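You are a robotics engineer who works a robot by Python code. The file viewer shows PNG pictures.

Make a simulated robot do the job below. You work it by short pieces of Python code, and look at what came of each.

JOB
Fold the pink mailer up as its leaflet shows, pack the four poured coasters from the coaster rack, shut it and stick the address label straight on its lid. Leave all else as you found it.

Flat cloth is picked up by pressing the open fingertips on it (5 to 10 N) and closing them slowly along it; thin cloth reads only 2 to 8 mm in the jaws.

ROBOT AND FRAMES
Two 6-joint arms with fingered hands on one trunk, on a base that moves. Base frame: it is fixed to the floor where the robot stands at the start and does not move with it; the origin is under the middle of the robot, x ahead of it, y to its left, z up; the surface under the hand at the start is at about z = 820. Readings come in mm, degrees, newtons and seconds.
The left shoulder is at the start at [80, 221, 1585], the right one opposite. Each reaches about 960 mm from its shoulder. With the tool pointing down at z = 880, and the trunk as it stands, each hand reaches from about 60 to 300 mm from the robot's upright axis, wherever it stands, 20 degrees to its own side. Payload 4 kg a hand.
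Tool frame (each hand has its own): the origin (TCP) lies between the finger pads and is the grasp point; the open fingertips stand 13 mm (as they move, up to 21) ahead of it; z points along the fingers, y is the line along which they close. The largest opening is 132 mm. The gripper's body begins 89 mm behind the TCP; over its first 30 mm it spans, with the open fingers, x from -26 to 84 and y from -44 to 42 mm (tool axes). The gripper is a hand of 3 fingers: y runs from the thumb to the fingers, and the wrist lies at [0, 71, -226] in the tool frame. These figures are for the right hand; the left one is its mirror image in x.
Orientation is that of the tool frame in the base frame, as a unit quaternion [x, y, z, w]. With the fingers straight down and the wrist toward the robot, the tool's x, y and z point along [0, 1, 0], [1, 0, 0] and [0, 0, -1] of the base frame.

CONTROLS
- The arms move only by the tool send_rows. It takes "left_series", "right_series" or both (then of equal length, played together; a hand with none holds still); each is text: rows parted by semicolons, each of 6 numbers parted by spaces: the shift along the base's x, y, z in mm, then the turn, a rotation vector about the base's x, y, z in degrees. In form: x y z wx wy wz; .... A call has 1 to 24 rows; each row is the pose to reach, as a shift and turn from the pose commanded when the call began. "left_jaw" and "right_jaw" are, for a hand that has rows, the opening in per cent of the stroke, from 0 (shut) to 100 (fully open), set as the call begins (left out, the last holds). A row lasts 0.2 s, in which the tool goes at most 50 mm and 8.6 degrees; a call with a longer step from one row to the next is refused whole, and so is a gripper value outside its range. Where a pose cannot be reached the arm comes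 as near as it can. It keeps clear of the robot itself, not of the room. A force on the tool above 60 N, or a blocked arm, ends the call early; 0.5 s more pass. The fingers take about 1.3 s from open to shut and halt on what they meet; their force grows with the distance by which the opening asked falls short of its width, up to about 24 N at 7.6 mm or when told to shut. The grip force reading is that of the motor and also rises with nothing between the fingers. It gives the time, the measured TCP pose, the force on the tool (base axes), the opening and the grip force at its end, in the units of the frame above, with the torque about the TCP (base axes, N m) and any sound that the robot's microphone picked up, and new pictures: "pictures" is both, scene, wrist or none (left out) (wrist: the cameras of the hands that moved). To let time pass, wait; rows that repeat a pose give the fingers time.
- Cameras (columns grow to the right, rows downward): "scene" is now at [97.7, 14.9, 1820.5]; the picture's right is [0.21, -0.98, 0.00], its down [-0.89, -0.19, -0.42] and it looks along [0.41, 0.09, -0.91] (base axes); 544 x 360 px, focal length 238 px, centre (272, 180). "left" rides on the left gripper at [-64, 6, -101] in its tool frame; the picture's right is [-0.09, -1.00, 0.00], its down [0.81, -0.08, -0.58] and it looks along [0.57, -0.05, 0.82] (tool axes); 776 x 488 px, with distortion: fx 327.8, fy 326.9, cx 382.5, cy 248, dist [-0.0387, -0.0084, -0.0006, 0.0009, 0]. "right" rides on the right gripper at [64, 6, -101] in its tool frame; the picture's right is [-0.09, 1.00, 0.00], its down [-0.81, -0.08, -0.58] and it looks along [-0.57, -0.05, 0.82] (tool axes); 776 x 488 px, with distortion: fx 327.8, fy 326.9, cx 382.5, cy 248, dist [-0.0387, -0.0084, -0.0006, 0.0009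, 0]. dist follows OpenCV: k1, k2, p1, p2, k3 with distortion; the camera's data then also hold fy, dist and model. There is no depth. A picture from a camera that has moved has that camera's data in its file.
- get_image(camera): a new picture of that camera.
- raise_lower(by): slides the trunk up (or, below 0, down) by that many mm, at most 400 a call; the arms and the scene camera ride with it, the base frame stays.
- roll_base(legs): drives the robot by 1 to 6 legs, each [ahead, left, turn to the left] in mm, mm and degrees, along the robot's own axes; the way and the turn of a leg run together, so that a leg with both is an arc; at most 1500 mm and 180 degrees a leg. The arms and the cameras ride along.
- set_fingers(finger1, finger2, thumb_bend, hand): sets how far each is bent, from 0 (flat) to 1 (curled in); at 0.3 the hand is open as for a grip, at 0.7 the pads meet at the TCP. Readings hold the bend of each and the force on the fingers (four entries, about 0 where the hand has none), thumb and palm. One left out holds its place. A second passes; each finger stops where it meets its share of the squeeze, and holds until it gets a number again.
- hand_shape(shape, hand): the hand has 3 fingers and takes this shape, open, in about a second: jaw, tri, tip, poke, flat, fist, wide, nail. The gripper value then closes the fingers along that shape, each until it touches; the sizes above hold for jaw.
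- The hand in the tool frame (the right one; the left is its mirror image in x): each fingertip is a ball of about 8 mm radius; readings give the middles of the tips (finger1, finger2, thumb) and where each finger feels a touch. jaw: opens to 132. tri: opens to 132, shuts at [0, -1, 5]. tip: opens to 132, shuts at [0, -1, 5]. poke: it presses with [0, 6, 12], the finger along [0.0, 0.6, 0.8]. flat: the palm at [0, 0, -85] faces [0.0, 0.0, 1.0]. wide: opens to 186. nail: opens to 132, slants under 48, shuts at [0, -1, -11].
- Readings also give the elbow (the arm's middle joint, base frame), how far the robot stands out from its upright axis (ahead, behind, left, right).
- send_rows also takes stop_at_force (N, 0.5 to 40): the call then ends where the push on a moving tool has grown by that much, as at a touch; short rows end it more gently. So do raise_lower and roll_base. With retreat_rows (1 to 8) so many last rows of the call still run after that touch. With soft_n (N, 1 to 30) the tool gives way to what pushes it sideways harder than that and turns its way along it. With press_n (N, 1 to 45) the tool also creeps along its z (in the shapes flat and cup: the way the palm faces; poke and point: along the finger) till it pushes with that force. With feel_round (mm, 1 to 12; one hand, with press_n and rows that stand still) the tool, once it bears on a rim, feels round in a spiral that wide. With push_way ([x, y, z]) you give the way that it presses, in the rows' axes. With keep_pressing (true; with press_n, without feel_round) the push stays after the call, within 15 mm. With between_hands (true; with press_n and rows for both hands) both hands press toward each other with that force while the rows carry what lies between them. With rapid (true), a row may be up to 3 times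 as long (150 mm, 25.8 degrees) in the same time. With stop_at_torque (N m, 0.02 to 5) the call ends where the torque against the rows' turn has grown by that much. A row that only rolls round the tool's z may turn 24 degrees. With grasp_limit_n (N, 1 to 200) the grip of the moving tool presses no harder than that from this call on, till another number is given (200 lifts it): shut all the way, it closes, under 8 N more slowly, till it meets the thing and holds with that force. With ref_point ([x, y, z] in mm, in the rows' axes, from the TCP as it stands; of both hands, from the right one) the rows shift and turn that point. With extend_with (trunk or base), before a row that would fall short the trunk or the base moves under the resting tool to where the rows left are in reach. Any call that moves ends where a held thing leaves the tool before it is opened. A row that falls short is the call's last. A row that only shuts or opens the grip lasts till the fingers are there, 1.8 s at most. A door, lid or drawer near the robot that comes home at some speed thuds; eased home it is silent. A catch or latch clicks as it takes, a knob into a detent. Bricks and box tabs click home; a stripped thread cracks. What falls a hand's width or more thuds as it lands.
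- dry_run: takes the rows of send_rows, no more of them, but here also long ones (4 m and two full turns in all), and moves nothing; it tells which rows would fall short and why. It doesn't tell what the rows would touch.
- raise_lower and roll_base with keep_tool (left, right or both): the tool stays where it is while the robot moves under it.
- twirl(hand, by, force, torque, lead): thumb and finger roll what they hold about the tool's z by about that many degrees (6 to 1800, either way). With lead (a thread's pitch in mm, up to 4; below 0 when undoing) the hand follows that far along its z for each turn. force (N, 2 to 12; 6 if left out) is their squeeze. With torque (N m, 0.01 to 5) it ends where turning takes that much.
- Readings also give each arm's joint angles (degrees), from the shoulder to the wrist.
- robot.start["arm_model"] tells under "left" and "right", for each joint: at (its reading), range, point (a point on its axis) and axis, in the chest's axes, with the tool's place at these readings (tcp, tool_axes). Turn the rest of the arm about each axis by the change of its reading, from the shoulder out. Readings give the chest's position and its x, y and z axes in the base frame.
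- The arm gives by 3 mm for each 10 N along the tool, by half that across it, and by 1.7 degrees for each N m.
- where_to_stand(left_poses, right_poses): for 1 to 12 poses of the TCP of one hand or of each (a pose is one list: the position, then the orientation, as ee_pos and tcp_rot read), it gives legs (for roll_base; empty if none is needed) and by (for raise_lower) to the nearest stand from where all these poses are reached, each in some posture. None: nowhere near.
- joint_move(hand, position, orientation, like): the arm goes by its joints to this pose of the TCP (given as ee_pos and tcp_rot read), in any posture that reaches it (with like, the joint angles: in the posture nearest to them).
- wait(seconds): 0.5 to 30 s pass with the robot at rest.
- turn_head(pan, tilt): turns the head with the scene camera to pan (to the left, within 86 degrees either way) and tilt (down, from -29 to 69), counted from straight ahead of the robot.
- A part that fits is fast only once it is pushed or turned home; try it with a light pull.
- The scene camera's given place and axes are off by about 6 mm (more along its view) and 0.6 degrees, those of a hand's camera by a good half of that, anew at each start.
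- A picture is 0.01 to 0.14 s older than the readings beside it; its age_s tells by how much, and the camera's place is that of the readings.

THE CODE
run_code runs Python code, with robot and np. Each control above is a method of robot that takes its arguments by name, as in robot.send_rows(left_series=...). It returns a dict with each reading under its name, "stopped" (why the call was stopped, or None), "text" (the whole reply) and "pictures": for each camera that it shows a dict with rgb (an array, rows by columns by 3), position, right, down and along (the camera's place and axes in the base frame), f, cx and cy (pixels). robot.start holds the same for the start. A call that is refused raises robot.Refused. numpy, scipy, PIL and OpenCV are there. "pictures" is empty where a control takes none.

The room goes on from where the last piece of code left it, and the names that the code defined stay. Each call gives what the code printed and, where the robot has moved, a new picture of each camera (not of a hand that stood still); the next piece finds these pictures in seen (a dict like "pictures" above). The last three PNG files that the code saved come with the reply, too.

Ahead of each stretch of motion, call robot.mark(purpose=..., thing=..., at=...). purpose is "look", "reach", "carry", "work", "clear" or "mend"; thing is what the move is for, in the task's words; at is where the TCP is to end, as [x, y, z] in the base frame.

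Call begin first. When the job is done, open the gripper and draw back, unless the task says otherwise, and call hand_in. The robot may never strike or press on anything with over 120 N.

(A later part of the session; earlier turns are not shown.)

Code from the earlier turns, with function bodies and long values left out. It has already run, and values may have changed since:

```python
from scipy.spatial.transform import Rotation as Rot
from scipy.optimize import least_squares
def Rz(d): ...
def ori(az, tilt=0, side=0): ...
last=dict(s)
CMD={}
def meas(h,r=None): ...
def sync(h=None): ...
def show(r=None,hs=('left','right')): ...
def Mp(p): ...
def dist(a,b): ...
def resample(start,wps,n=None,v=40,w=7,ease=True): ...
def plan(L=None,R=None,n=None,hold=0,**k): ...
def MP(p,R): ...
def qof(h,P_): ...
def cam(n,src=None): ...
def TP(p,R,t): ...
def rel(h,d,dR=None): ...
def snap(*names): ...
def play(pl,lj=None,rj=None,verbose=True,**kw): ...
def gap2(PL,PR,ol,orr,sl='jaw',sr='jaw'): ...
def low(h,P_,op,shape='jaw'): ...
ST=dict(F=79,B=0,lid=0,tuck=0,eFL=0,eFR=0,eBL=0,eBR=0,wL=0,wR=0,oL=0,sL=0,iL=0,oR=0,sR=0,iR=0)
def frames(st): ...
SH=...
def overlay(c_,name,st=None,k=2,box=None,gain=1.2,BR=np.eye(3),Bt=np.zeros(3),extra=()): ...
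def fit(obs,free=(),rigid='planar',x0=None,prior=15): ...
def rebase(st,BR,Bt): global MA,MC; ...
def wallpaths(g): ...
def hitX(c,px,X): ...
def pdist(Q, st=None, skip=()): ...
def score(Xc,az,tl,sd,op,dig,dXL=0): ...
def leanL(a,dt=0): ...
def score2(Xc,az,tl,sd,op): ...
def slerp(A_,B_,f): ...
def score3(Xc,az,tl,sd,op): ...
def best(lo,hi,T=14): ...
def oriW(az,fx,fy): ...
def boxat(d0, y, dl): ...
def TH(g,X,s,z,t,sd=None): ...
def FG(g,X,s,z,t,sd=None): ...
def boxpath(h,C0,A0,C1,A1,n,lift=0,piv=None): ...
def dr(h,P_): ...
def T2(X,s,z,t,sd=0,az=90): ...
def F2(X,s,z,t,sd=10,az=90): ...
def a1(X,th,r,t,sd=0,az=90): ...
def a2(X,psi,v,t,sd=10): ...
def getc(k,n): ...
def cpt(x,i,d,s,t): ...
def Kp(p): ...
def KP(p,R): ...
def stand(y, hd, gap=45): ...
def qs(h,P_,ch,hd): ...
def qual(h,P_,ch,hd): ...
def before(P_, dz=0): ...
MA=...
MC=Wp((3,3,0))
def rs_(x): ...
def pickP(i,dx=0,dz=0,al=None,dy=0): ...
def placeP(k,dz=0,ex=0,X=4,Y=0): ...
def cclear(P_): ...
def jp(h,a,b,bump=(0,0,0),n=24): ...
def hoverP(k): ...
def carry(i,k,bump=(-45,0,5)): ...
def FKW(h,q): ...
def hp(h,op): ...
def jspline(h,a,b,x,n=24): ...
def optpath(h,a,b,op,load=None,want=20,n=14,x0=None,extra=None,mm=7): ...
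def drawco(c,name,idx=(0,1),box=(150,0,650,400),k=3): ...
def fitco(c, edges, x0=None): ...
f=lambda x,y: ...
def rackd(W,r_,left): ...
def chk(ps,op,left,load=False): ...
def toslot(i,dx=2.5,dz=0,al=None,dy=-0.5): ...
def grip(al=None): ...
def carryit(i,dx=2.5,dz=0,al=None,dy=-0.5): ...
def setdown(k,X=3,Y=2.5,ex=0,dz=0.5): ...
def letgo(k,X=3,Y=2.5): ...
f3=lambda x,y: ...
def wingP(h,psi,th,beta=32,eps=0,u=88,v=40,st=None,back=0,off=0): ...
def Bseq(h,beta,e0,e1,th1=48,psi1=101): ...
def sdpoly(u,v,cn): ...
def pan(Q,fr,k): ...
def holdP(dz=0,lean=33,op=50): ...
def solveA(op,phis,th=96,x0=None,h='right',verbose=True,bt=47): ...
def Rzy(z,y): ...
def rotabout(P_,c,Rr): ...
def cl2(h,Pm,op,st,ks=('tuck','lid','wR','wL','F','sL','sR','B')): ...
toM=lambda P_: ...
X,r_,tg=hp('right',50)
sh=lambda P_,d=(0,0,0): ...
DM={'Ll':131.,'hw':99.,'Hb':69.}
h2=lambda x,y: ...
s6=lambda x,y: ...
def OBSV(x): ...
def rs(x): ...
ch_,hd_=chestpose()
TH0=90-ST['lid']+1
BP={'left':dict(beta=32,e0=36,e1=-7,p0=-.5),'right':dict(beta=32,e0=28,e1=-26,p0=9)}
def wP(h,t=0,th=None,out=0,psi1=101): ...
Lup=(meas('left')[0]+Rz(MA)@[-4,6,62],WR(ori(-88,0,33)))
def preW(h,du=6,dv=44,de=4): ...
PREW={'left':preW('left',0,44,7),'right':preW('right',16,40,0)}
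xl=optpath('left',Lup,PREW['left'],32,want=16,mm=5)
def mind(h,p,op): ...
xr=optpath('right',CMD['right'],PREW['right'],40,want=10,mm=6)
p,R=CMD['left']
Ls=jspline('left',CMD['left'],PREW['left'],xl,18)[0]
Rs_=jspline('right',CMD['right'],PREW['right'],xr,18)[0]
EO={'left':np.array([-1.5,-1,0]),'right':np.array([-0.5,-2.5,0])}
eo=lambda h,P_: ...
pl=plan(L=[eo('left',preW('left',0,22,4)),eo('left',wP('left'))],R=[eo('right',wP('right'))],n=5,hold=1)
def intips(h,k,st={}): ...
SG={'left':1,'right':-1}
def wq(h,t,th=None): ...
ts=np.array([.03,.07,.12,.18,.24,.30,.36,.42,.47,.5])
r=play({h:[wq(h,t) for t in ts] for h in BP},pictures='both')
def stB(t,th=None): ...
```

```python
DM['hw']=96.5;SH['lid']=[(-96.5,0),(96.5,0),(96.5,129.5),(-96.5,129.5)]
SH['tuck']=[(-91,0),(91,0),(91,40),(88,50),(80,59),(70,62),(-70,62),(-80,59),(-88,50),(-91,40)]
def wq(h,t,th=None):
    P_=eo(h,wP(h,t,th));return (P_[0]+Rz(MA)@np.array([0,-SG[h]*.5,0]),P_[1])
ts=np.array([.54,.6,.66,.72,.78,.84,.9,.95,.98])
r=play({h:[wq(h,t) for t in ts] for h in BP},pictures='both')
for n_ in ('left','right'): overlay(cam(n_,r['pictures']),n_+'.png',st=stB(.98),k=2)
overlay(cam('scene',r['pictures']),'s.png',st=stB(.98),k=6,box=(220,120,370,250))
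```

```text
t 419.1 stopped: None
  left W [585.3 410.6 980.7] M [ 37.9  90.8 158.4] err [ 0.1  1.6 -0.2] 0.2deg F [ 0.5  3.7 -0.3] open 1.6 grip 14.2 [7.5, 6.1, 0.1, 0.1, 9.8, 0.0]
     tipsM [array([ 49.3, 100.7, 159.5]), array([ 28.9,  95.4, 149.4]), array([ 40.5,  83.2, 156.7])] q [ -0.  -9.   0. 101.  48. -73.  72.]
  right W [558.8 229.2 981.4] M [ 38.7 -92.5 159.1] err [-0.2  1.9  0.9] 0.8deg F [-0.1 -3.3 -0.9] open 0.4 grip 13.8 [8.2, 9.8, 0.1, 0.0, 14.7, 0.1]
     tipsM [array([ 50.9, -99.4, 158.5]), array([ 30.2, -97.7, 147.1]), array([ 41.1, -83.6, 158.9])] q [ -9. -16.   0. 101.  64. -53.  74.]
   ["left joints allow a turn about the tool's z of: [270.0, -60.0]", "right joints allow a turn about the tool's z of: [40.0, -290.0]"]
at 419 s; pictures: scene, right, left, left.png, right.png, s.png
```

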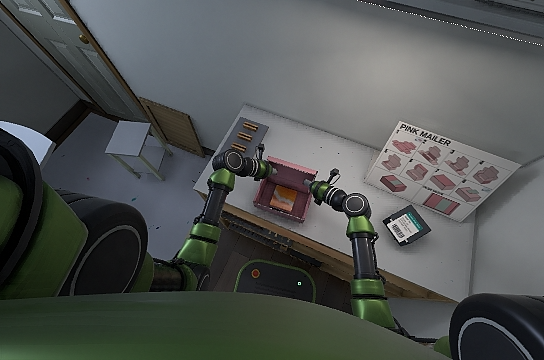

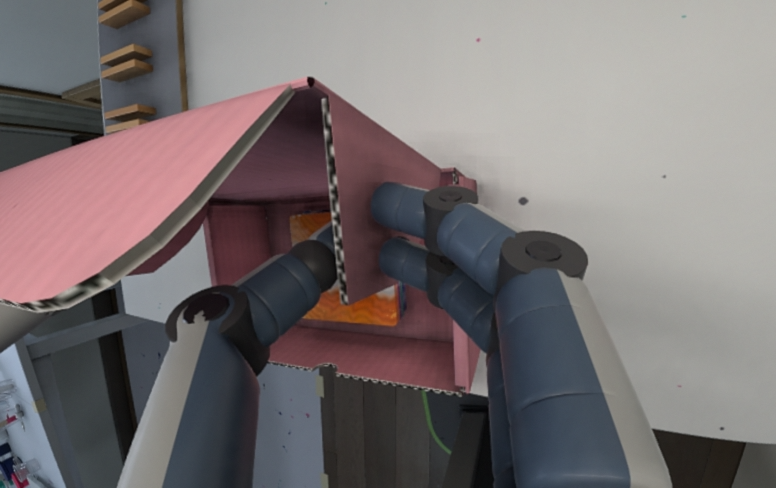

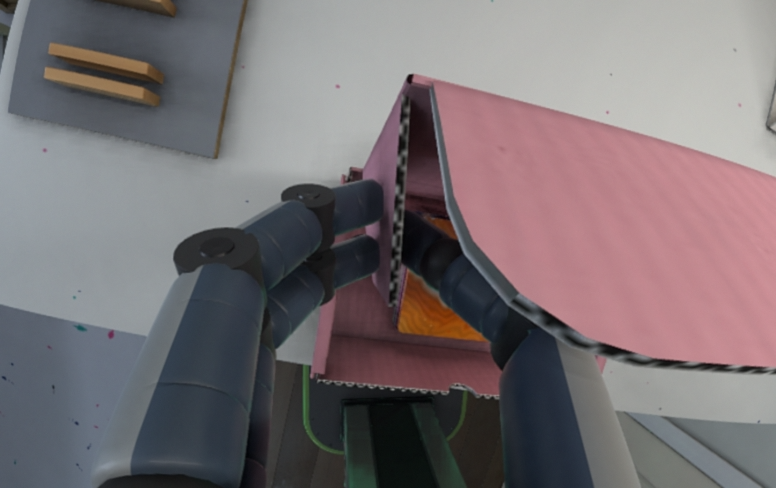

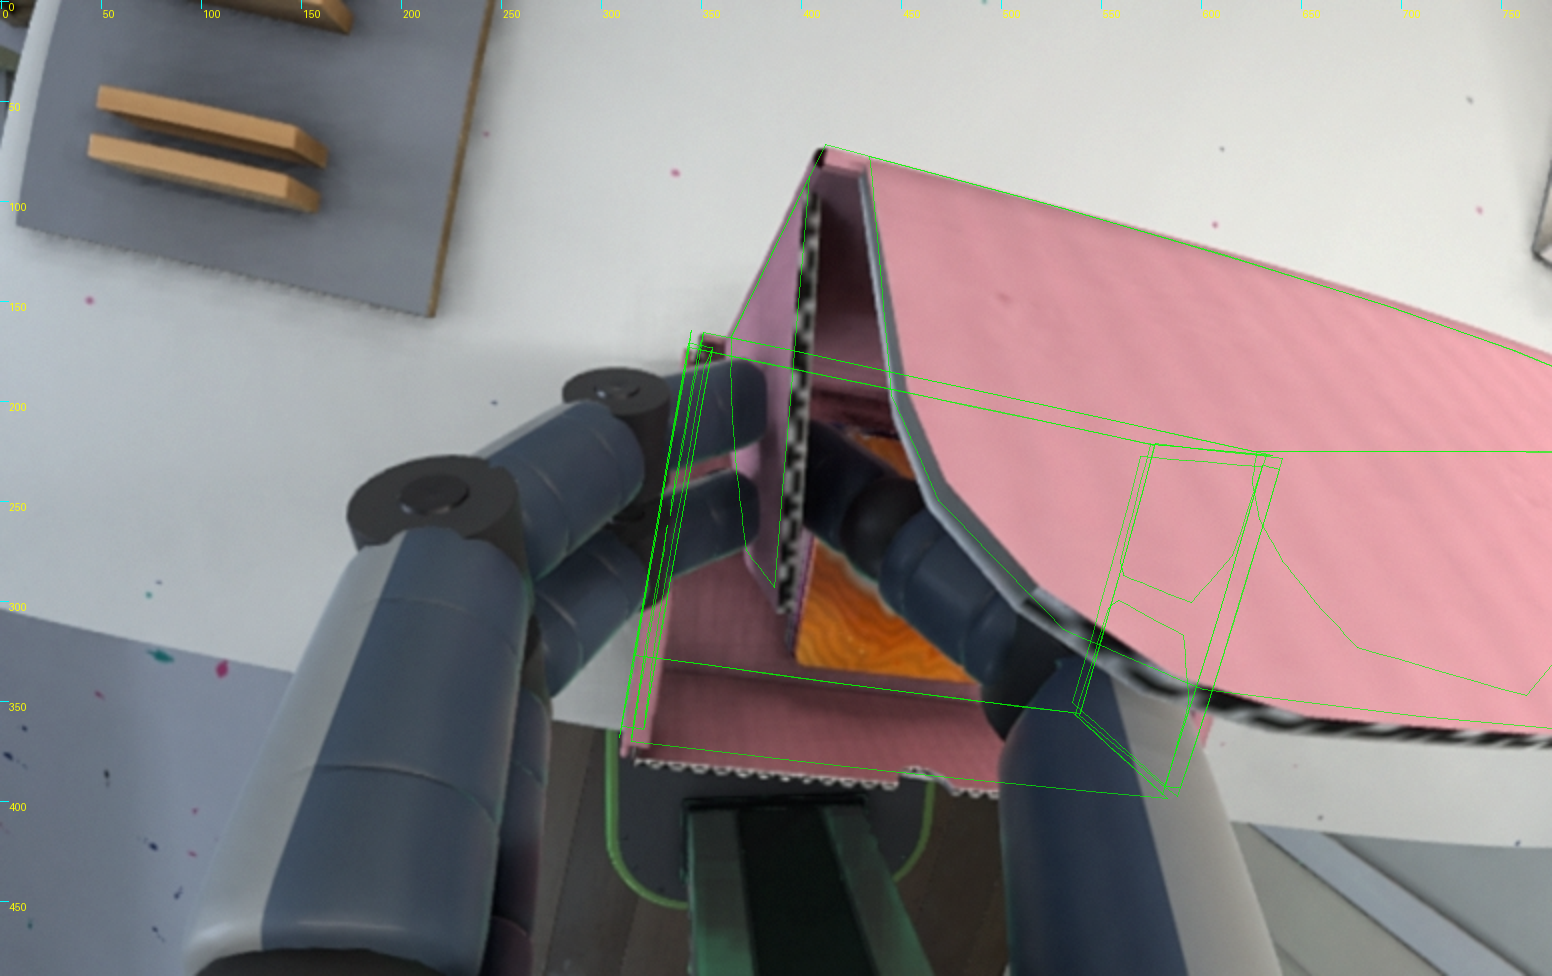

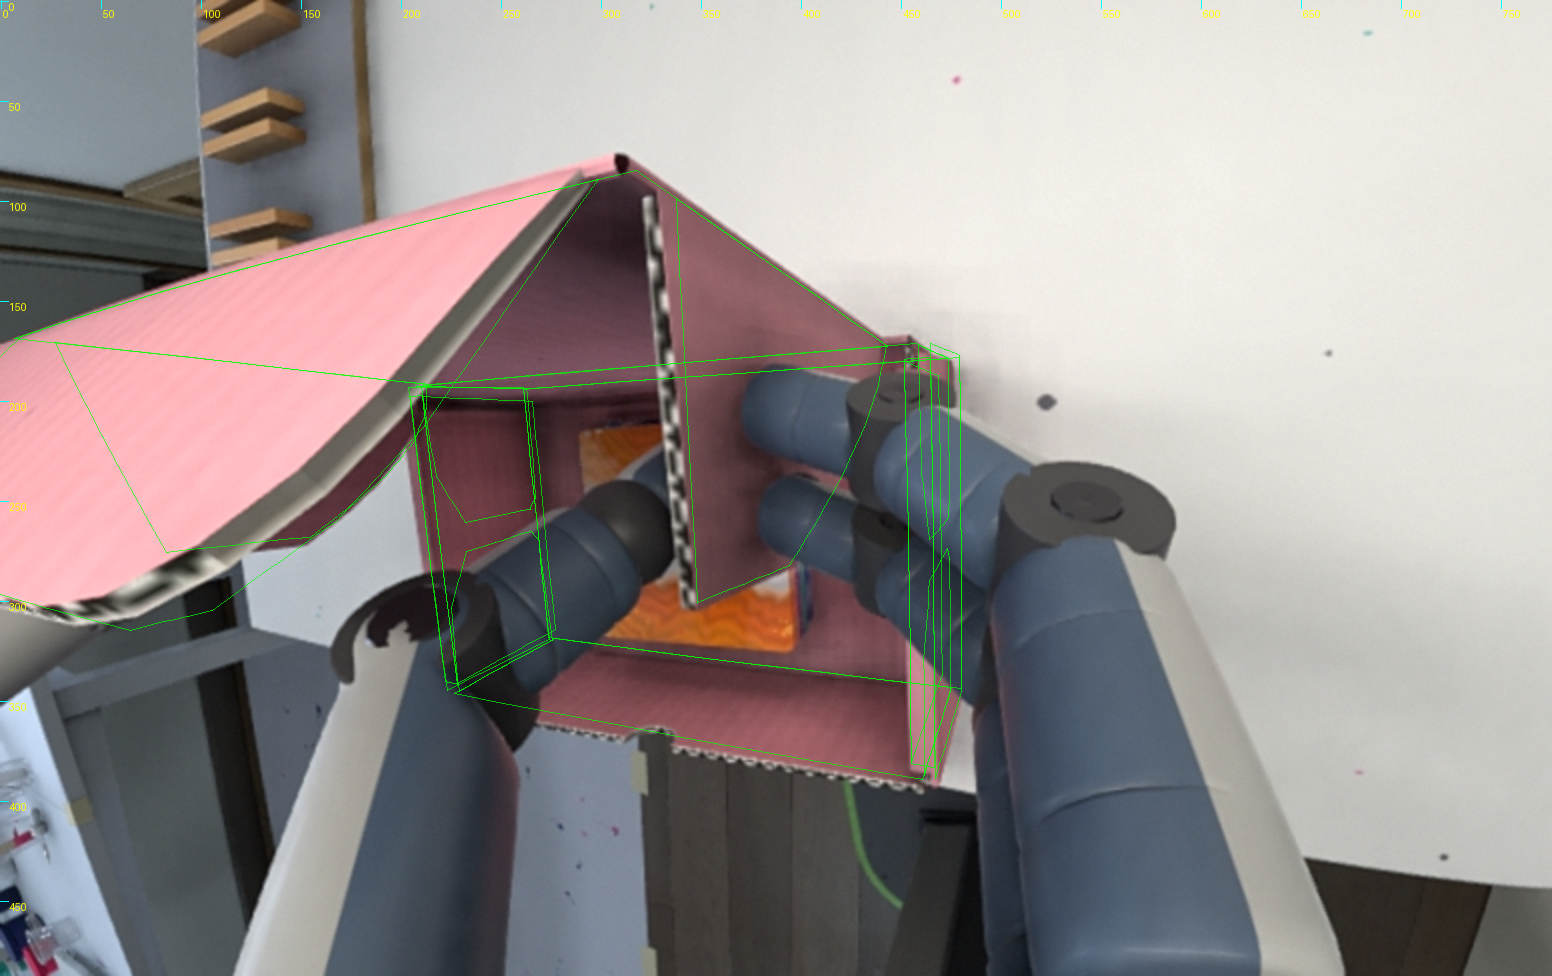

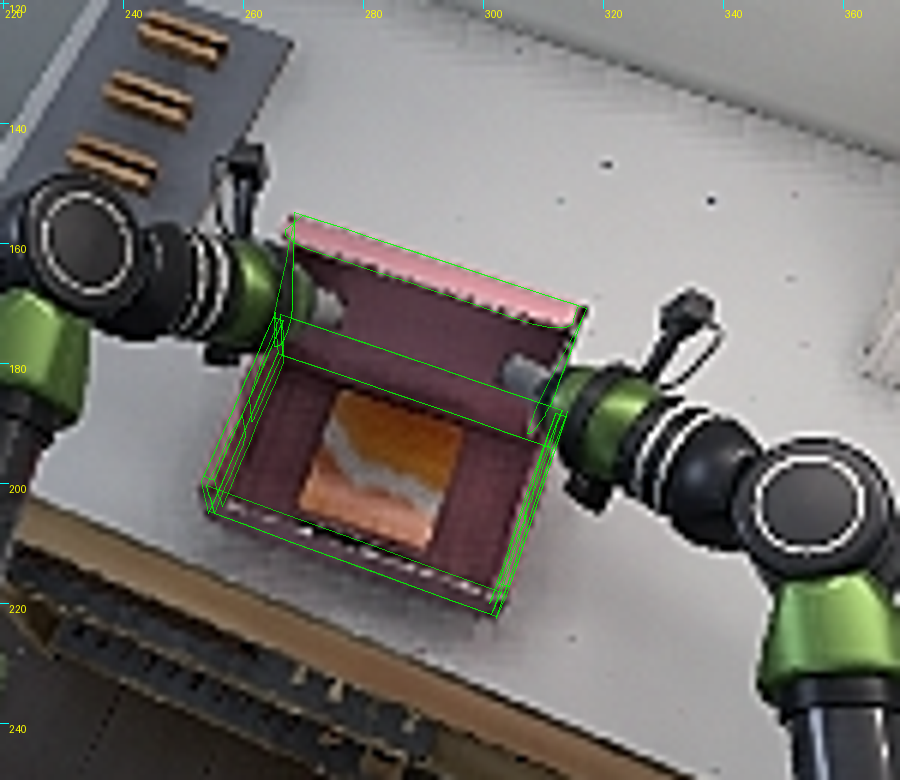

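```python
ths=[93,89,84,79,74,69,64,59,54,50,47]
pl={h:[wq(h,.98,th) for th in ths] for h in BP}
for h in BP: print([np.round(qof(h,p))[4:].tolist() for p in pl[h][::2]],[int(qual(h,p,ch_,hd_)) for p in pl[h]],cl2(h,toM(pl[h][-1]),2,stB(.98,47),ks=('F','sL','sR','tuck')))
robot.mark(purpose='work',thing='mailer lid',at=pl['left'][-1][0].tolist())
r=play(pl,stop_at_force=10,pictures='both')
for n_ in ('left','right'): overlay(cam(n_,r['pictures']),n_+'.png',st=stB(.98,47),k=2)
overlay(cam('scene',r['pictures']),'s.png',st=stB(.98,47),k=6,box=(220,120,370,250))
```

```text
[[50.0, -70.0, 68.0], [56.0, -63.0, 55.0], [68.0, -56.0, 36.0], [82.0, -54.0, 14.0], [97.0, -57.0, -9.0], [106.0, -62.0, -25.0]] [18, 18, 17, 16, 15, 13, 12, 10, 10, 9, 9] {'F': (24.7, 'f_mid'), 'sL': (14.0, 'f_dist'), 'tuck': (16.1, 't_prox')}
[[67.0, -50.0, 68.0], [76.0, -43.0, 52.0], [92.0, -37.0, 27.0], [114.0, -35.0, -3.0], [135.0, -40.0, -32.0], [145.0, -47.0, -48.0]] [27, 30, 33, 36, 39, 42, 42, 39, 29, 23, 19] {'sR': (12.4, 'f_dist'), 'tuck': (19.9, 't_prox')}
t 422.8 stopped: None
  left W [526.8 419.1 929.2] M [-21.2  90.5 106.9] err [-1.4  1.5  0.8] 0.4deg F [-1.3  2.7  3.3] open 2.1 grip 13.8 [7.3, 6.9, 0.1, 0.1, 12.0, 0.1]
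     tipsM [array([-14.6, 100.4, 116.2]), array([-21.1,  96.9,  92.2]), array([-18.5,  83.9, 106.9])] q [  8. -20.   0.  72. 106. -61. -25.]
  right W [501.9 237.8 929.1] M [-18.8 -92.5 106.8] err [-0.3  1.9  1. ] 0.4deg F [ 0.3 -3.4 -1. ] open 1.7 grip 13.7 [8.6, 9.1, 0.1, 0.0, 14.4, 0.0]
     tipsM [array([  -9.6, -100.1,  115.6]), array([-15.4, -97.6,  92.4]), array([-17.1, -83.6, 108.4])] q [-27. -19.   0.  68. 146. -46. -49.]
   ["left joints allow a turn about the tool's z of: [270.0, -60.0]", "right joints allow a turn about the tool's z of: [20.0, -40.0]"]
at 423 s; pictures: scene, right, left, left.png, right.png, s.png
```

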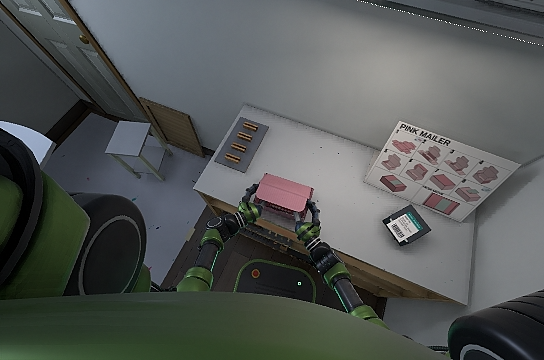

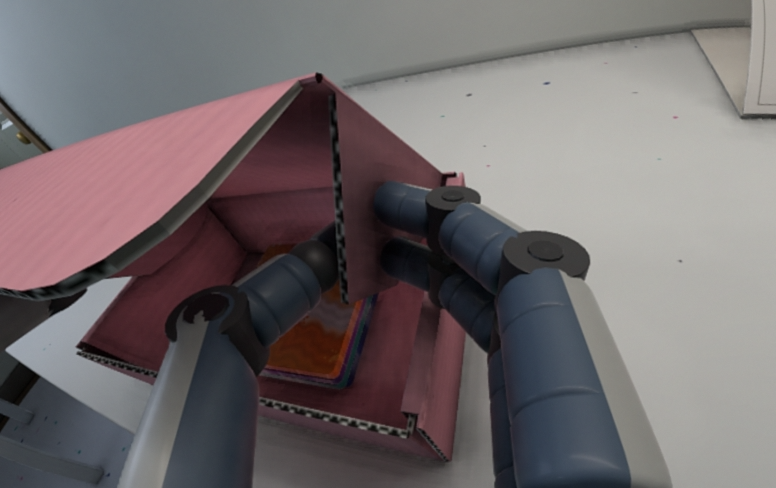

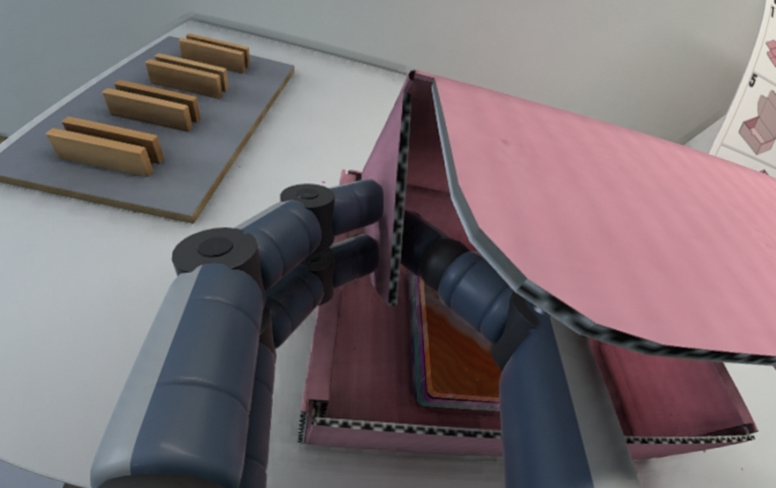

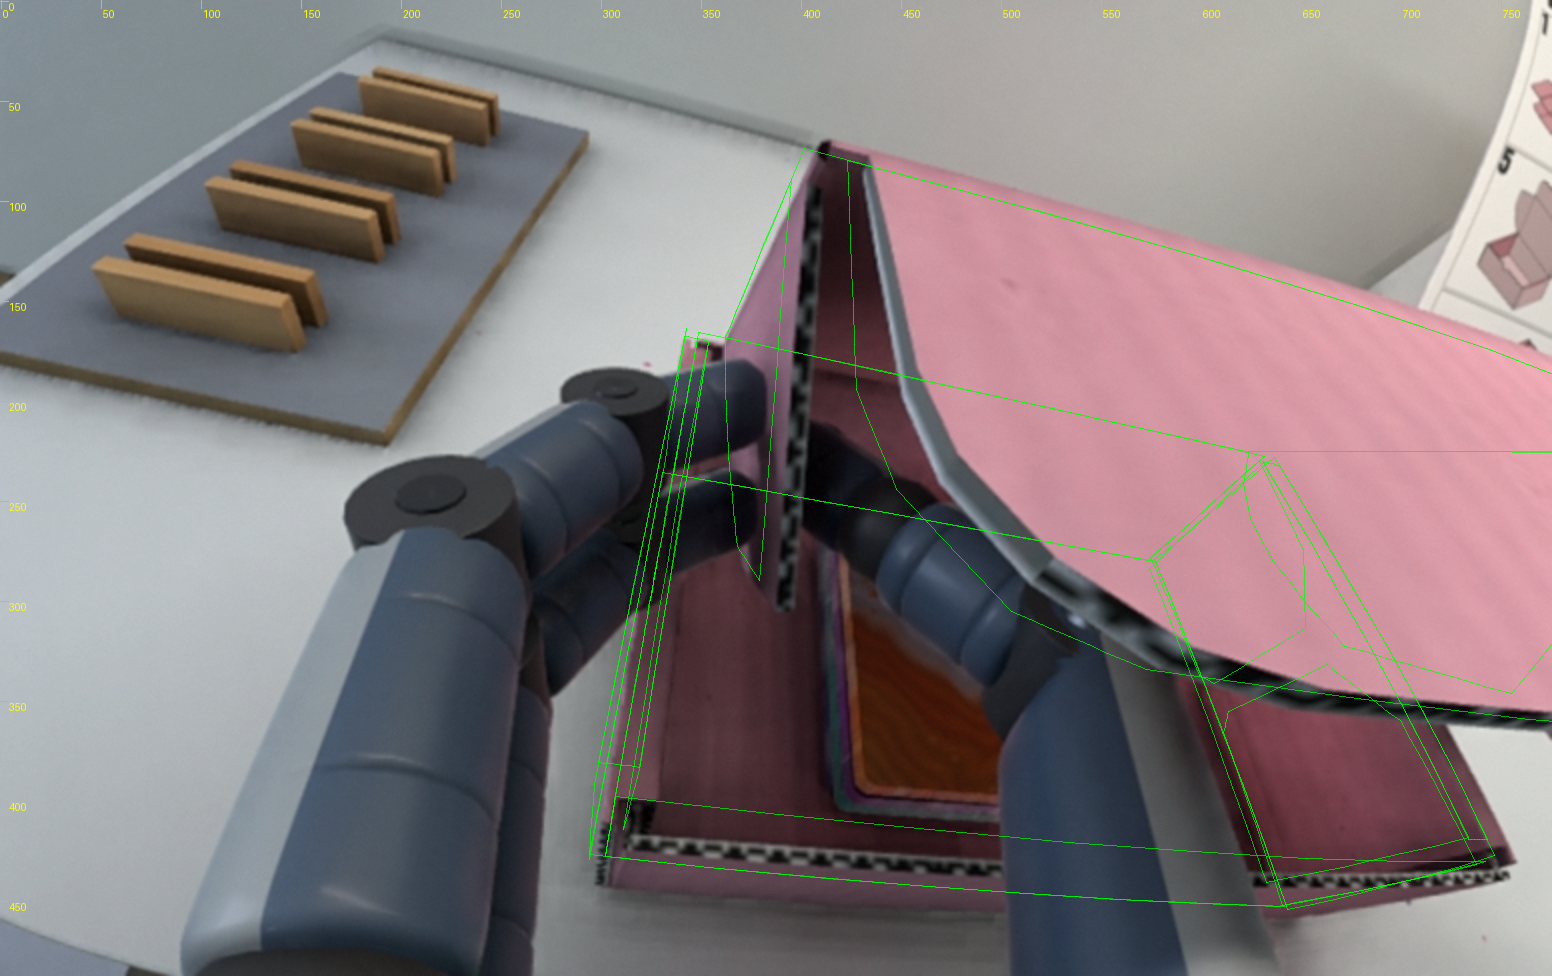

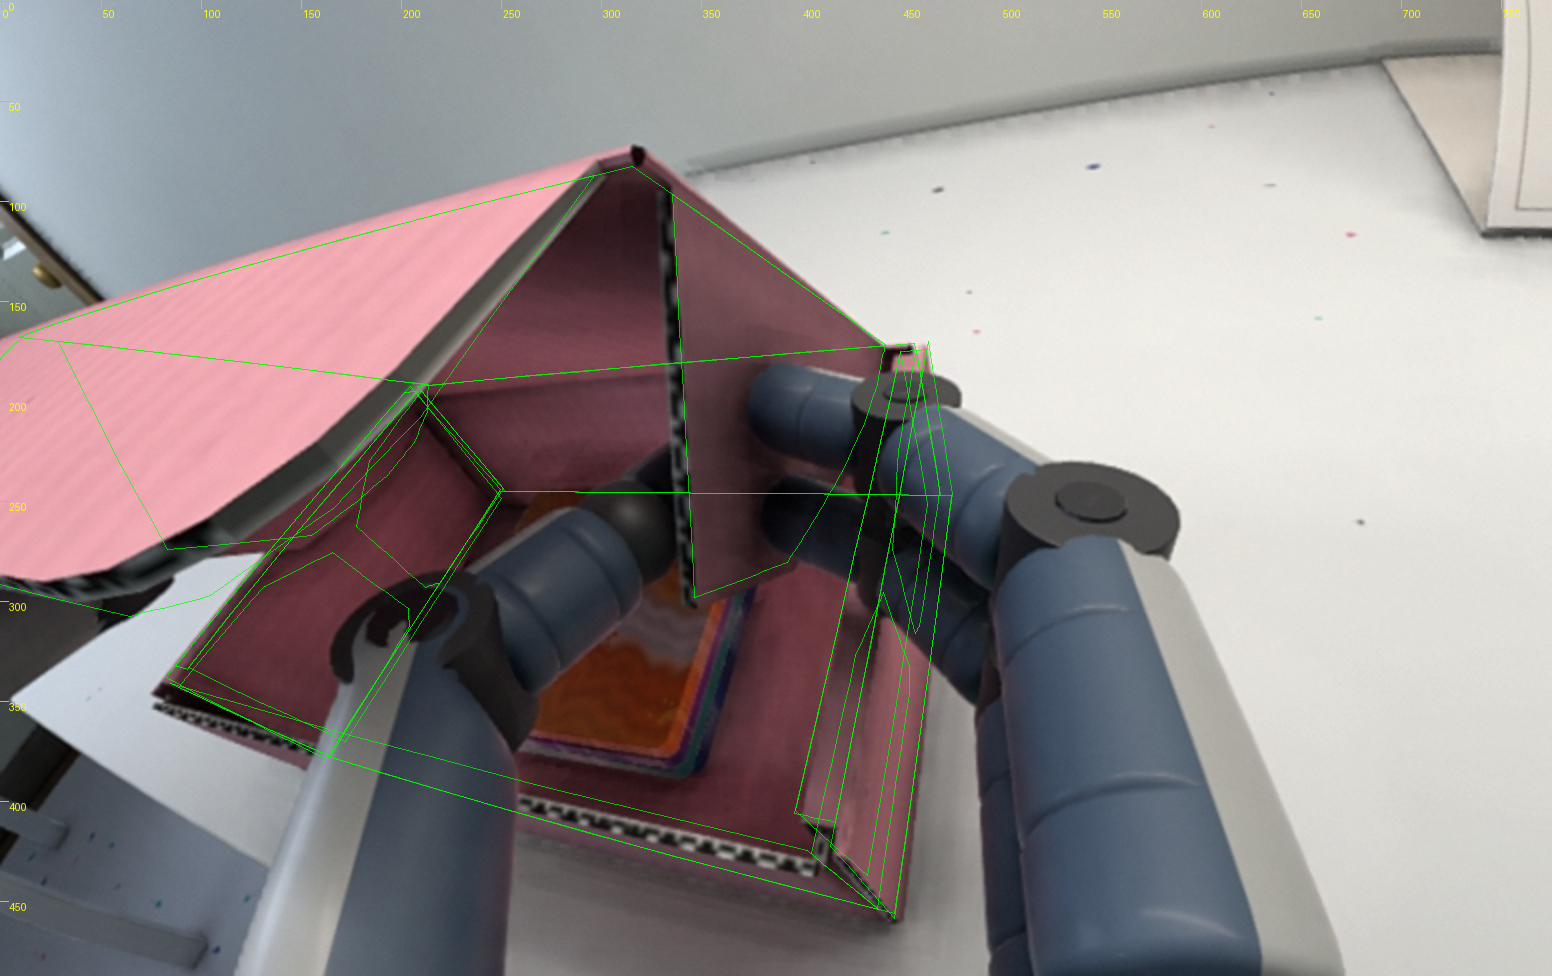

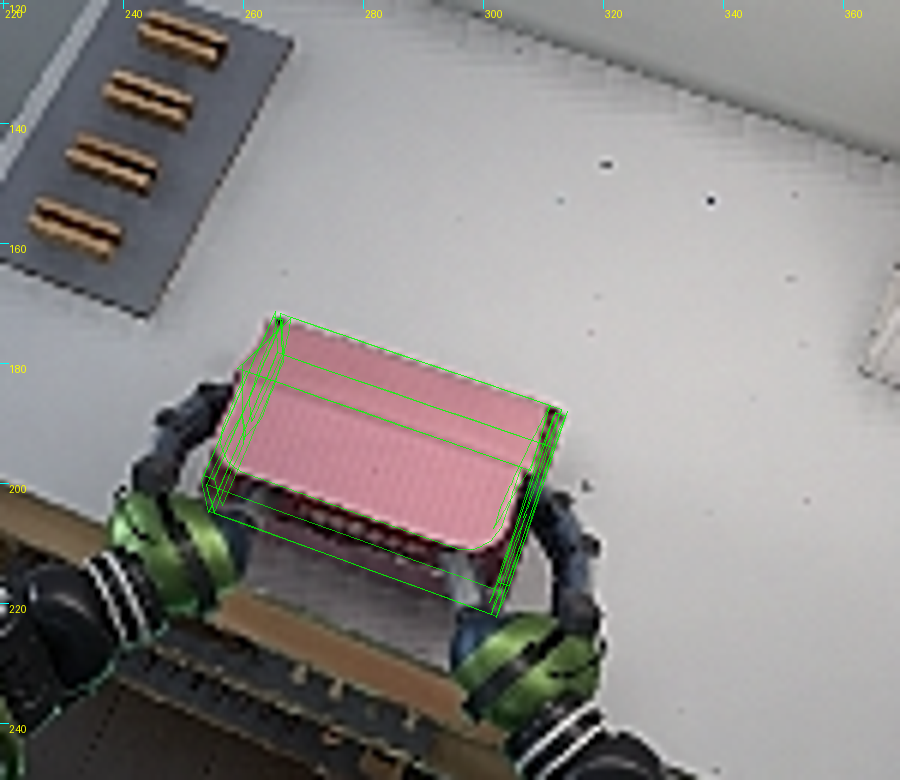

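```python
cl,cr,cs=[cam(n_,r['pictures']) for n_ in('left','right','scene')]
ST.update(stB(.98,47));ST['F']=86.5
s6b=lambda x,y:np.array([220+x/6-.5,120+y/6-.5])
obs=[(cl,'F',(105,67.5),h2(624,846)),(cl,'F',(-105,67.5),h2(1510,878)),(cl,'oL',(-68.5,0),h2(601,884)),(cl,'lid',(96.5,129.5),h2(822,150)),(cl,'B',(105,67),h2(697,346)),
     (cr,'F',(-105,67.5),h2(815,867)),(cr,'F',(105,67.5),h2(155,708)),(cr,'oR',(-68.5,0),h2(897,920)),(cr,'lid',(-96.5,129.5),h2(638,156)),(cr,'B',(-105,67),h2(912,349)),
     (cl,'wL',(100,58.5),h2(786,606)),(cr,'wR',(100,58.5),h2(690,602)),(cl,'tuck',(91,40),h2(908,395)),(cr,'tuck',(-91,40),h2(335,455))]
f_=fit(obs,free=('F','B','lid','wL','wR','tuck'))
```

```text
fit [-3.  -1.2  1. ] {'F': 85.5, 'B': 91.1, 'lid': 40.8, 'wL': 101.2, 'wR': 99.9, 'tuck': 48.1} res [ 0.8  4.2  2.2  1.7  0.4  4.2  0.7  2.   2.5  0.9  0.5  1.4  0.1 21.2]
at 423 s; pictures: none, as the robot has not moved
```

```python
f_=fit(obs[:-1],free=('F','B','lid','wL','wR','tuck'))
oldM=(MC.copy(),MA);rebase(*f_)
ST['B']=90.;ST['lid']=42.
def lidst(th): return {'lid':180-th-ST['B']}
def solveC(op,seq,x0,R0_,verbose=True,Yc=-62,bt=38,ch=None):
    h='right';X,r_,tg=hp(h,op);tg=np.array(tg);out=[];tips=[0,14,28]
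    want=np.full(len(X),7.);want[[1,15,29]]=2.5;want[[2,16,30]]=4.5;want[tips]=0;x=x0
    for th,ph in seq:
        fr=frames({**ST,**lidst(th),'tuck':ph,'wR':89});xp=x.copy()
        def ev(x):
            R=Rot.from_rotvec(np.radians(x[3:])).as_matrix()@R0_;Q=x[:3]+X@R.T
            return R,Q,pan(Q,fr,'tuck'),pan(Q,fr,'lid'),np.min([pan(Q,fr,k)[4] for k in('wR','F','sR','oR')],axis=0)
        def rs(x):
            R,Q,(ut,vt,wt,et,Dt),(ul,vl,wl,el,Dl),Dw=ev(x)
            i=[0,14][int(wl[14]>wl[0])]
            o=[(wl[i]+9.3)*3,max(0,el[i]+12)*2,(vl[i]-100)*.06,(ul[i]-Yc)*.1,(wt[28]+9.3)*3,(vt[28]-bt)*.4,(ut[28]-Yc)*.15,max(0,et[28]+12)*2]
            o+=list(np.maximum(0,want-(Dt-r_)))+list(np.maximum(0,want-(Dl-r_)))+list(np.maximum(0,7-(Dw-r_)))+[max(0,25-(Q[:,2]-r_).min())]
            o.append(max(0,12-qual(h,MP(x[:3],R),ch_,hd_)))
            s=.02 if not out else .12
            return np.r_[o,(x[:3]-xp[:3])*s*.5,(x[3:]-xp[3:])*s]
        so=least_squares(rs,x,max_nfev=60);x=so.x
        R,Q,(ut,vt,wt,et,Dt),(ul,vl,wl,el,Dl),Dw=ev(x);out.append((x[:3].copy(),R))
        if verbose:
            D=np.min([Dt,Dl,Dw],axis=0)-r_;D[tips]=99;D[[1,15,29]]+=3
            print(th,ph,'c%.1f'%so.cost,x[:3],'z',(R[:,2]*100).round(),'y',(R[:,1]*100).round(),'f1',np.array([ul[0],vl[0],wl[0]]),'f2',np.array([ul[14],vl[14],wl[14]]),'th',np.array([ut[28],vt[28],wt[28]]),'clr',round(D.min(),1),tg[D.argmin()],'F',round((Dw-r_).min()),int(qual(h,MP(x[:3],R),ch_,hd_)),qs(h,MP(x[:3],R),ch_,hd_)[0][4:].round())
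    return out
CSEQ=[(47,40),(45,52),(42,66),(39,80),(35,94),(31,105),(26,105),(22,105)]
SC=solveC(52,CSEQ,np.array([-35,-66,170,0,0,0.]),Rzy([.25,.8,-.5],[.95,0,.1]))
print(last['right_joint angles'])
```

```text
fit [-2.9 -1.2  1.2] {'F': 85.5, 'B': 90.4, 'lid': 41.6, 'wL': 101.0, 'wR': 100.4, 'tuck': 48.1} res [0.4 4.3 1.9 1.8 0.5 3.3 0.7 2.4 1.  0.4 0.2 0.5 0.2]
[531.3 325.6 822.3] -7.372657293305272
47 40 c4.6 [-27.2 -63.6 173. ] z [ 23.  79. -56.] y [ 90. -39. -18.] f1 [-67.4 116.8 -29. ] f2 [-78.5 108.6  -9.4] th [-46.6  38.4  -9.3] clr 6.1 t_dist F 6 11 [  69. -103.   17.]
45 52 c3.6 [-30.9 -65.6 164.6] z [ 25.  80. -54.] y [ 94. -34.  -6.] f1 [-67.1 115.8 -27.5] f2 [-78.9 105.5  -9.3] th [-50.7  37.9  -9.3] clr 6.3 f_dist F 7 11 [  64. -103.    8.]
42 66 c2.7 [-34.1 -66.3 152.9] z [ 25.  82. -52.] y [ 97. -24.   7.] f1 [-64.3 112.8 -25.6] f2 [-76.7 100.3  -9.3] th [-54.5  37.7  -9.3] clr 6.7 f_dist F 8 11 [  59. -103.   -2.]
39 80 c1.7 [-34.5 -65.4 140.9] z [ 22.  83. -51.] y [ 97. -14.  19.] f1 [-59.4 107.8 -23.6] f2 [-72.4  93.6  -9.3] th [-57.2  37.7  -9.3] clr 7.2 f_dist F 11 11 [  54. -103.  -11.]
35 94 c1.5 [-33.3 -64.4 127.5] z [ 20.  83. -51.] y [96. -5. 29.] f1 [-55.3 100.9 -22.2] f2 [-68.5  85.5  -9.3] th [-59.3  37.6  -9.3] clr 7.3 t_dist F 15 13 [  49. -101.  -18.]
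31 105 c1.4 [-31.1 -63.6 116.2] z [ 20.  83. -51.] y [93. -0. 37.] f1 [-52.9  94.1 -21.5] f2 [-66.1  78.3  -9.3] th [-60.3  37.8  -9.3] clr 7.0 t_dist F 17 16 [ 46. -99. -23.]
26 105 c1.3 [-34.7 -63.2 107.5] z [ 22.  83. -51.] y [90.  3. 44.] f1 [-51.3  94.1 -21.2] f2 [-64.5  78.   -9.3] th [-61.   37.7  -9.3] clr 6.9 t_dist F 14 19 [ 43. -95. -27.]
22 105 c1.6 [-36.1 -62.8 101.2] z [ 22.  83. -52.] y [88.  6. 46.] f1 [-50.   92.2 -21.6] f2 [-63.4  76.5  -9.3] th [-61.4  35.5  -9.3] clr 6.8 t_dist F 7 20 [ 42. -94. -28.]
[-26.9, -19.2, 0.0, 67.8, 146.3, -45.5, -48.7]
at 423 s; pictures: none, as the robot has not moved
```

```python
ST.update(wL=90,wR=90,tuck=48);FR=frames(ST)
KS=('tuck','lid','wL','wR','F','sL','sR','oL','oR','B')
def pdist(Q,st=None,skip=()): return {k:pan(Q,FR,k)[4] for k in KS}
def mind(h,p,op,st={}):
    d=cl2(h,toM(p),op,st,ks=KS);return min([(v[0],k,v[1]) for k,v in d.items()]) if d else ''
REL={h:rel(h,(0,SG[h]*6.3,0)) for h in BP}
def outdir(h):
    o,a,d,n=FR['wL' if h=='left' else 'wR'];return a*np.cos(np.radians(22))+d*np.sin(np.radians(22))
RET={h:(REL[h][0]+Rz(MA)@(outdir(h)*40),REL[h][1]) for h in BP}
for h in BP: print(h,[mind(h,(REL[h][0]+Rz(MA)@(outdir(h)*d),REL[h][1]),22) for d in (0,10,20,30,40)],qual(h,RET[h],ch_,hd_),qof(h,RET[h]))
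nl_=-FR['lid'][3]
CPRE=MP(SC[0][0]+nl_*10+[-4,-6,4],SC[0][1])
def holdB(op=137,back=0,Y=90,zt=15):
    R=Rzy([.0,-.87,-.5],[1,0,.13]);X,r_,tg=hp('left',137)
    return MP(np.array([-77.5,Y,zt])-R@X[28]-R[:,2]*back,R)
HB=holdB();X,r_,tg=hp('left',137);print(np.array([Mp(HB[0]+HB[1]@X[i]) for i in(0,14,28)]),qual('left',HB,ch_,hd_),qof('left',HB),cl2('left',toM(HB),137,{},ks=KS),low('left',HB,137,'wide'),cl2('left',toM(HB),160,{},ks=KS))
xr=optpath('right',RET['right'],CPRE,36,want=10,mm=6)
Rs_=jspline('right',RET['right'],CPRE,xr,24)[0]
print([mind('right',p,22) for p in Rs_[:8]],[mind('right',p,52) for p in Rs_],[int(qual('right',p,ch_,hd_)) for p in Rs_]);print(np.array([Mp(p[0]) for p in Rs_[::3]]),max(dist(a,b)[1] for a,b in zip(Rs_,Rs_[1:])))
```

```text
left [(8.4, 'wL', 'f_dist'), (8.4, 'wL', 'f_dist'), (8.4, 'wL', 'f_dist'), (8.4, 'wL', 'f_dist'), (9.9, 'wL', 'f_dist')] -2.6693879010328345 [ 15.3 -25.3   0.   79.2 100.1 -66.6 -21.5]
right [(7.8, 'wR', 'f_dist'), (7.8, 'wR', 'f_dist'), (7.8, 'wR', 'f_dist'), (7.8, 'wR', 'f_dist'), (8.4, 'wR', 'f_dist')] 11.390478510996786 [-32.3 -24.9   0.   74.8 152.3 -42.8 -52.7]
Traceback (most recent call last):
  File "code218", line 16, in <module>
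    HB=holdB();X,r_,tg=hp('left',137);print(np.array([Mp(HB[0]+HB[1]@X[i]) for i in(0,14,28)]),qual('left',HB,ch_,hd_),qof('left',HB),cl2('left',toM(HB),137,{},ks=KS),low('left',HB,137,'wide'),cl2('left',toM(HB),160,{},ks=KS))
                                                                                                                       ~~~^^^^^^^^^^^
  File "code8", line 6, in qof
    o=[q for q,m in o if np.sign(q[5])==np.sign(ref[5])];return o[0]
                                                                ~^^^
IndexError: list index out of range
at 423 s; pictures: none, as the robot has not moved
```

```python
def holdB(op=137,back=0,Y=90,zt=15,fx=0.,el=30,ty=.13):
    R=Rzy([fx,-np.cos(np.radians(el)),-np.sin(np.radians(el))],[1,0,ty]);X,r_,tg=hp('left',137)
    return MP(np.array([-77.5,Y,zt])-R@X[28]-R[:,2]*back,R)
X,r_,tg=hp('left',137)
for fx in (0,.15,.3,.45):
  for el in (30,40,50):
    H_=holdB(fx=fx,el=el);print(fx,el,np.array([Mp(H_[0]+H_[1]@X[i]) for i in(0,14)]).round().tolist(),int(qual('left',H_,ch_,hd_)),int(qual('left',H_,ch_-[0,0,60],hd_)),qs('left',H_,ch_,hd_)[0],cl2('left',toM(H_),137,{},ks=('wL','lid','oL','tuck')))
for d,dy,rz in ((30,0,0),(30,8,-8),(36,10,-14)):
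    P_=(REL['left'][0]+Rz(MA)@(outdir('left')*d+[0,dy*0,0]),Rz(-rz)@REL['left'][1]);print(d,rz,qual('left',P_,ch_,hd_),mind('left',P_,22))
    P_=(REL['left'][0]+Rz(MA)@(outdir('left')*d+[0,dy*0,0]),Rz(rz)@REL['left'][1]);print(d,-rz,qual('left',P_,ch_,hd_),mind('left',P_,22))
```

```text
0 30 [[74.0, 75.0, 40.0], [77.0, 86.0, 19.0]] -99 -99 None {'wL': (2.4, 'f_mid'), 'lid': (4.6, 'f_mid'), 'oL': (-8.6, 'f_mid')}
0 40 [[75.0, 72.0, 35.0], [77.0, 87.0, 17.0]] -99 1 None {'wL': (-1.6, 'f_mid'), 'lid': (0.9, 'f_mid'), 'oL': (-10.0, 'f_dist'), 'tuck': (24.1, 'cam')}
0 50 [[75.0, 70.0, 30.0], [77.0, 89.0, 15.0]] -99 -1 None {'wL': (-14.0, 'cam'), 'lid': (-14.0, 'cam'), 'oL': (-8.9, 'f_dist'), 'tuck': (9.5, 'cam')}
0.15 30 [[73.0, 94.0, 51.0], [75.0, 106.0, 31.0]] -99 3 None {'wL': (4.8, 'f_dist'), 'lid': (4.6, 'f_dist'), 'oL': (-9.5, 'f_dist')}
0.15 40 [[73.0, 89.0, 50.0], [75.0, 105.0, 32.0]] -99 0 None {'wL': (-0.7, 'f_dist'), 'lid': (0.1, 'f_dist'), 'oL': (-9.8, 'f_dist'), 'tuck': (24.1, 'cam')}
0.15 50 [[73.0, 85.0, 47.0], [75.0, 103.0, 32.0]] 12 0 [   7.8   19.2    0.    41.    21.1 -102.2  -34.8] {'wL': (-7.4, 'cam'), 'lid': (-6.0, 'cam'), 'oL': (-7.1, 'f_mid'), 'tuck': (1.8, 'cam')}
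0.3 30 [[68.0, 112.0, 62.0], [71.0, 125.0, 42.0]] -99 2 None {'wL': (8.0, 'f_dist'), 'lid': (7.7, 'f_dist'), 'oL': (-6.2, 'f_dist')}
0.3 40 [[68.0, 105.0, 64.0], [71.0, 121.0, 46.0]] 15 2 [ 14.5  17.2   0.   40.2  28.2 -99.9 -44. ] {'wL': (1.3, 'f_dist'), 'lid': (0.6, 'f_dist'), 'oL': (-7.2, 'f_dist')}
0.3 50 [[69.0, 98.0, 64.0], [71.0, 117.0, 49.0]] 13 2 [  10.3   10.6    0.    55.5   24.2 -101.6  -33.3] {'wL': (-2.9, 'f_dist'), 'lid': (-4.1, 'f_dist'), 'oL': (-4.6, 'f_dist'), 'tuck': (3.6, 'cam')}
0.45 30 [[61.0, 128.0, 72.0], [64.0, 141.0, 52.0]] 19 4 [ 20.9  20.2   0.   28.4  34.9 -95.8 -55. ] {'wL': (22.1, 'f_dist'), 'lid': (22.2, 'f_dist'), 'oL': (4.7, 't_dist')}
0.45 40 [[61.0, 119.0, 76.0], [64.0, 135.0, 58.0]] 15 5 [ 17.2   9.8   0.   52.1  31.5 -99.  -42.7] {'wL': (13.2, 'f_dist'), 'lid': (13.2, 'f_dist'), 'oL': (2.9, 'f_dist')}
0.45 50 [[62.0, 110.0, 79.0], [64.0, 129.0, 64.0]] 16 6 [ 12.6   4.3   0.   64.8  26.9 -98.6 -33. ] {'wL': (4.6, 'f_dist'), 'lid': (4.6, 'f_dist'), 'oL': (0.3, 'f_dist'), 'tuck': (5.6, 'cam')}
30 0 0.4070629153882521 (8.4, 'wL', 'f_dist')
30 0 0.4070629153882521 (8.4, 'wL', 'f_dist')
30 -8 16.00289324033832 (8.5, 'wL', 'f_dist')
30 8 -5.979572950335662 (8.0, 'wL', 'f_dist')
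36 -14 28.147003186922348 (9.5, 'wL', 't_dist')
36 14 -8.175031455124497 (7.4, 'wL', 'f_dist')
at 423 s; pictures: none, as the robot has not moved
```

```python
RET['left']=(REL['left'][0]+Rz(MA)@(outdir('left')*38),Rz(-14)@REL['left'][1])
OPS=84
def stopP(dx=0,dz=0,lean=3,tilt=-8):
    X,r_,tg=hp('left',OPS)
    def mk(a): return ori(90+a,tilt,-lean)
    i=0 if (mk(0)@X[0])[0]<(mk(0)@X[14])[0] else 14
    a=least_squares(lambda a:[(mk(a[0])@X[i])[0]-(mk(a[0])@X[28])[0]],[0.]).x[0];R=mk(a)
    return TP([77.2+dx,6,54+dz],R,(X[i]+X[28])/2)
X,r_,tg=hp('left',OPS)
for lean,tilt in ((0,0),(3,-8),(0,-8),(0,8)):
    P_=stopP(lean=lean,tilt=tilt);print(lean,tilt,np.array([Mp(P_[0]+P_[1]@X[i]) for i in(0,14,28)]).round().tolist(),P_[1][:,2],int(qual('left',P_,ch_,hd_)),qof('left',P_),cl2('left',toM(P_),OPS,{},ks=KS),[gap2(P_,MP(*p),OPS,52)[0] for p in SC[::3]])
xr=optpath('right',RET['right'],CPRE,36,want=10,mm=6)
Rs_=jspline('right',RET['right'],CPRE,xr,24)[0]
print([mind('right',p,22) for p in Rs_[:8]],[mind('right',p,52) for p in Rs_],[int(qual('right',p,ch_,hd_)) for p in Rs_]);print(np.array([Mp(p[0]) for p in Rs_[::3]]),max(dist(a,b)[1] for a,b in zip(Rs_,Rs_[1:])),[gap2(REL['left'],p,2,52)[0] for p in Rs_[::3]])
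```

```text
0 0 [[101.0, 54.0, 54.0], [77.0, 57.0, 54.0], [77.0, -45.0, 54.0]] [ 0.  0. -1.] 19 [-13.4  20.2   0.   52.8  41.4 -77.6  78.3] {'lid': (-1.0, 't_dist'), 'B': (-1.0, 't_dist')} [54, 60, 55]
3 -8 [[101.0, 54.0, 47.0], [77.0, 56.0, 46.0], [77.0, -44.0, 62.0]] [ 0.  -0.1 -1. ] 19 [ -9.6  19.1   0.   52.3  49.5 -78.8  70.9] {'lid': (-1.5, 'f_dist'), 'wL': (23.4, 'f_mid'), 'B': (-1.5, 'f_dist')} [62, 61, 55]
0 -8 [[101.0, 53.0, 46.0], [77.0, 56.0, 46.0], [77.0, -44.0, 62.0]] [-0.  -0.1 -1. ] 19 [ -9.7  21.8   0.   48.2  49.  -80.   71.9] {'lid': (-0.2, 'f_dist'), 'wL': (24.1, 'f_mid'), 'B': (-0.2, 'f_dist')} [66, 63, 57]
0 8 [[101.0, 54.0, 61.0], [77.0, 56.0, 61.0], [77.0, -44.0, 47.0]] [ 0.   0.1 -1. ] 19 [-17.3  19.7   0.   55.   33.3 -75.4  84.2] {'lid': (-1.9, 't_dist'), 'B': (-2.0, 't_dist')} [44, 50, 53]
[(14.7, 'wR', 'f_dist'), (14.5, 'tuck', 't_dist'), (13.4, 'tuck', 't_dist'), (11.7, 'tuck', 't_dist'), (10.2, 'tuck', 't_dist'), (9.4, 'tuck', 't_dist'), (8.7, 'tuck', 't_dist'), (7.8, 'tuck', 't_dist')] [(14.2, 'tuck', 't_dist'), (12.5, 'tuck', 't_dist'), (11.2, 'tuck', 't_dist'), (9.4, 'tuck', 't_dist'), (9.8, 'tuck', 't_dist'), (11.0, 'tuck', 't_dist'), (12.2, 'tuck', 't_dist'), (12.9, 'tuck', 't_dist'), (13.2, 'tuck', 't_dist'), (13.8, 'tuck', 't_dist'), (15.2, 'tuck', 't_dist'), (15.6, 'tuck', 'f_dist'), (15.1, 'tuck', 'f_dist'), (13.2, 'lid', 'f_dist'), (11.6, 'lid', 'f_dist'), (12.4, 'lid', 'f_dist'), (14.1, 'lid', 'f_dist'), (15.8, 'lid', 'f_dist'), (16.7, 'lid', 'f_dist'), (16.4, 'lid', 'f_dist'), (15.2, 'lid', 'f_dist'), (13.1, 'lid', 'f_dist'), (10.5, 'lid', 'f_dist'), (7.9, 'lid', 'f_dist')] [16, 20, 25, 30, 35, 34, 34, 34, 34, 34, 29, 25, 22, 19, 17, 15, 15, 14, 15, 15, 16, 16, 13, 9]
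[[ -60.1 -102.5  128.8]
 [ -80.6 -107.2  143.1]
 [ -89.6 -103.3  159.3]
 [ -81.   -95.5  177.1]
 [ -59.6  -89.8  191.7]
 [ -37.2  -86.7  198.3]
 [ -23.6  -81.8  196.2]
 [ -21.5  -73.7  188.7]] 4.48001821088022 [106, 117, 120, 118, 119, 120, 117, 110]
at 423 s; pictures: none, as the robot has not moved
```

```python
robot.mark(purpose='work',thing='mailer lid wings',at=REL['left'][0].tolist())
r=play(plan(L=[REL['left']],R=[REL['right']],n=2,ease=False))
C0=MP(SC[0][0]+nl_*3,SC[0][1])
robot.mark(purpose='reach',thing='mailer lid',at=C0[0].tolist())
if not r['stopped']:
    r=play({'right':[REL['right']]*2+resample(REL['right'],[RET['right']],n=3,ease=False)},rj=12)
if not r['stopped']:
    Rs_=jspline('right',RET['right'],CPRE,xr,15)[0]
    r=play({'right':Rs_+resample(CPRE,[C0],n=3)},rj=28,pictures='both');show(r,('left',))
    S=snap('left','right','scene')
    for n_ in ('left','right'): overlay(S[n_],n_+'.png',k=2)
```

```text
t 424.2 stopped: None
  left W [528.6 423.4 927.1] M [-15.2  96.6 104.8] err [-0.4 -0.5 -1.3] 0.3deg F [-1.5  0.4  2. ] open 2.1 grip 14.2 [4.6, 8.3, 0.1, 0.1, 12.9, 0.1]
     tipsM [array([ -8.4, 104.3, 114.3]), array([-12.8, 102.7,  90.4]), array([-12.7,  89.9, 104.8])] q [ 10. -20.   0.  72. 104. -63. -24.]
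  right W [501.6 232.9 928.1] M [-17.5 -95.8 105.8] err [ 0.2  3.3 -0. ] 0.5deg F [ 0.2  0.5 -1.9] open 1.3 grip 14.2 [4.3, 10.9, 0.1, 0.0, 15.1, 0.0]
     tipsM [array([  -9.2, -102.6,  115.5]), array([ -14.4, -101. ,   91.4]), array([-15.7, -86.9, 107.4])] q [-25. -20.   0.  68. 143. -46. -46.]
   ["left joints allow a turn about the tool's z of: [270.0, -60.0]", "right joints allow a turn about the tool's z of: [20.0, -50.0]"]
t 426.5 stopped: None
  right W [467.  236.6 947.4] M [-52.3 -96.5 125.1] err [1.2 2.4 1.7] 0.2deg F [0.2 0.  0.1] open 21.8 grip 0.1 [0.0, 0.0, 0.0, 0.1, 0.0, 0.0]
     tipsM [array([ -39.3, -114.9,  131. ]), array([ -45.3, -111.3,  108.5]), array([-54. , -76.3, 128.4])] q [-34. -25.   0.  76. 154. -42. -54.]
   ["right joints allow a turn about the tool's z of: [10.0, -40.0]"]
t 430.5 stopped: None
  right W [500.9 268.6 999. ] M [-22.8 -60.5 176.7] err [2.5 2.8 1.7] 0.4deg F [ 0.7 -0.8 -0.3] open 52.1 grip 0.0 [0.0, 0.0, 0.0, 0.1, 0.0, 0.0]
     tipsM [array([ 13.3, -64.3, 177.8]), array([  4.6, -76. , 157.5]), array([-53.3, -43.5, 181.3])] q [  -0.   -8.    0.   89.   69. -103.   18.]
   ["right joints allow a turn about the tool's z of: [140.0, -190.0]"]
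t 430.5 stopped: None
  left W [529.8 423.9 928. ] M [-14.1  97.3 105.7] err [ 0.8  0.  -0.4] 0.4deg F [-1.5  0.   1.7] open 2.6 grip 14.2 [4.2, 8.5, 0.1, 0.1, 13.0, 0.2]
     tipsM [array([ -7.3, 104.9, 115.2]), array([-12.3, 104.2,  91.8]), array([-11.6,  90.6, 105.7])] q [ 10. -20.   0.  72. 104. -63. -24.]
   ["right joints allow a turn about the tool's z of: [140.0, -190.0]"]
at 430 s; pictures: scene, right, left, left.png, right.png
```

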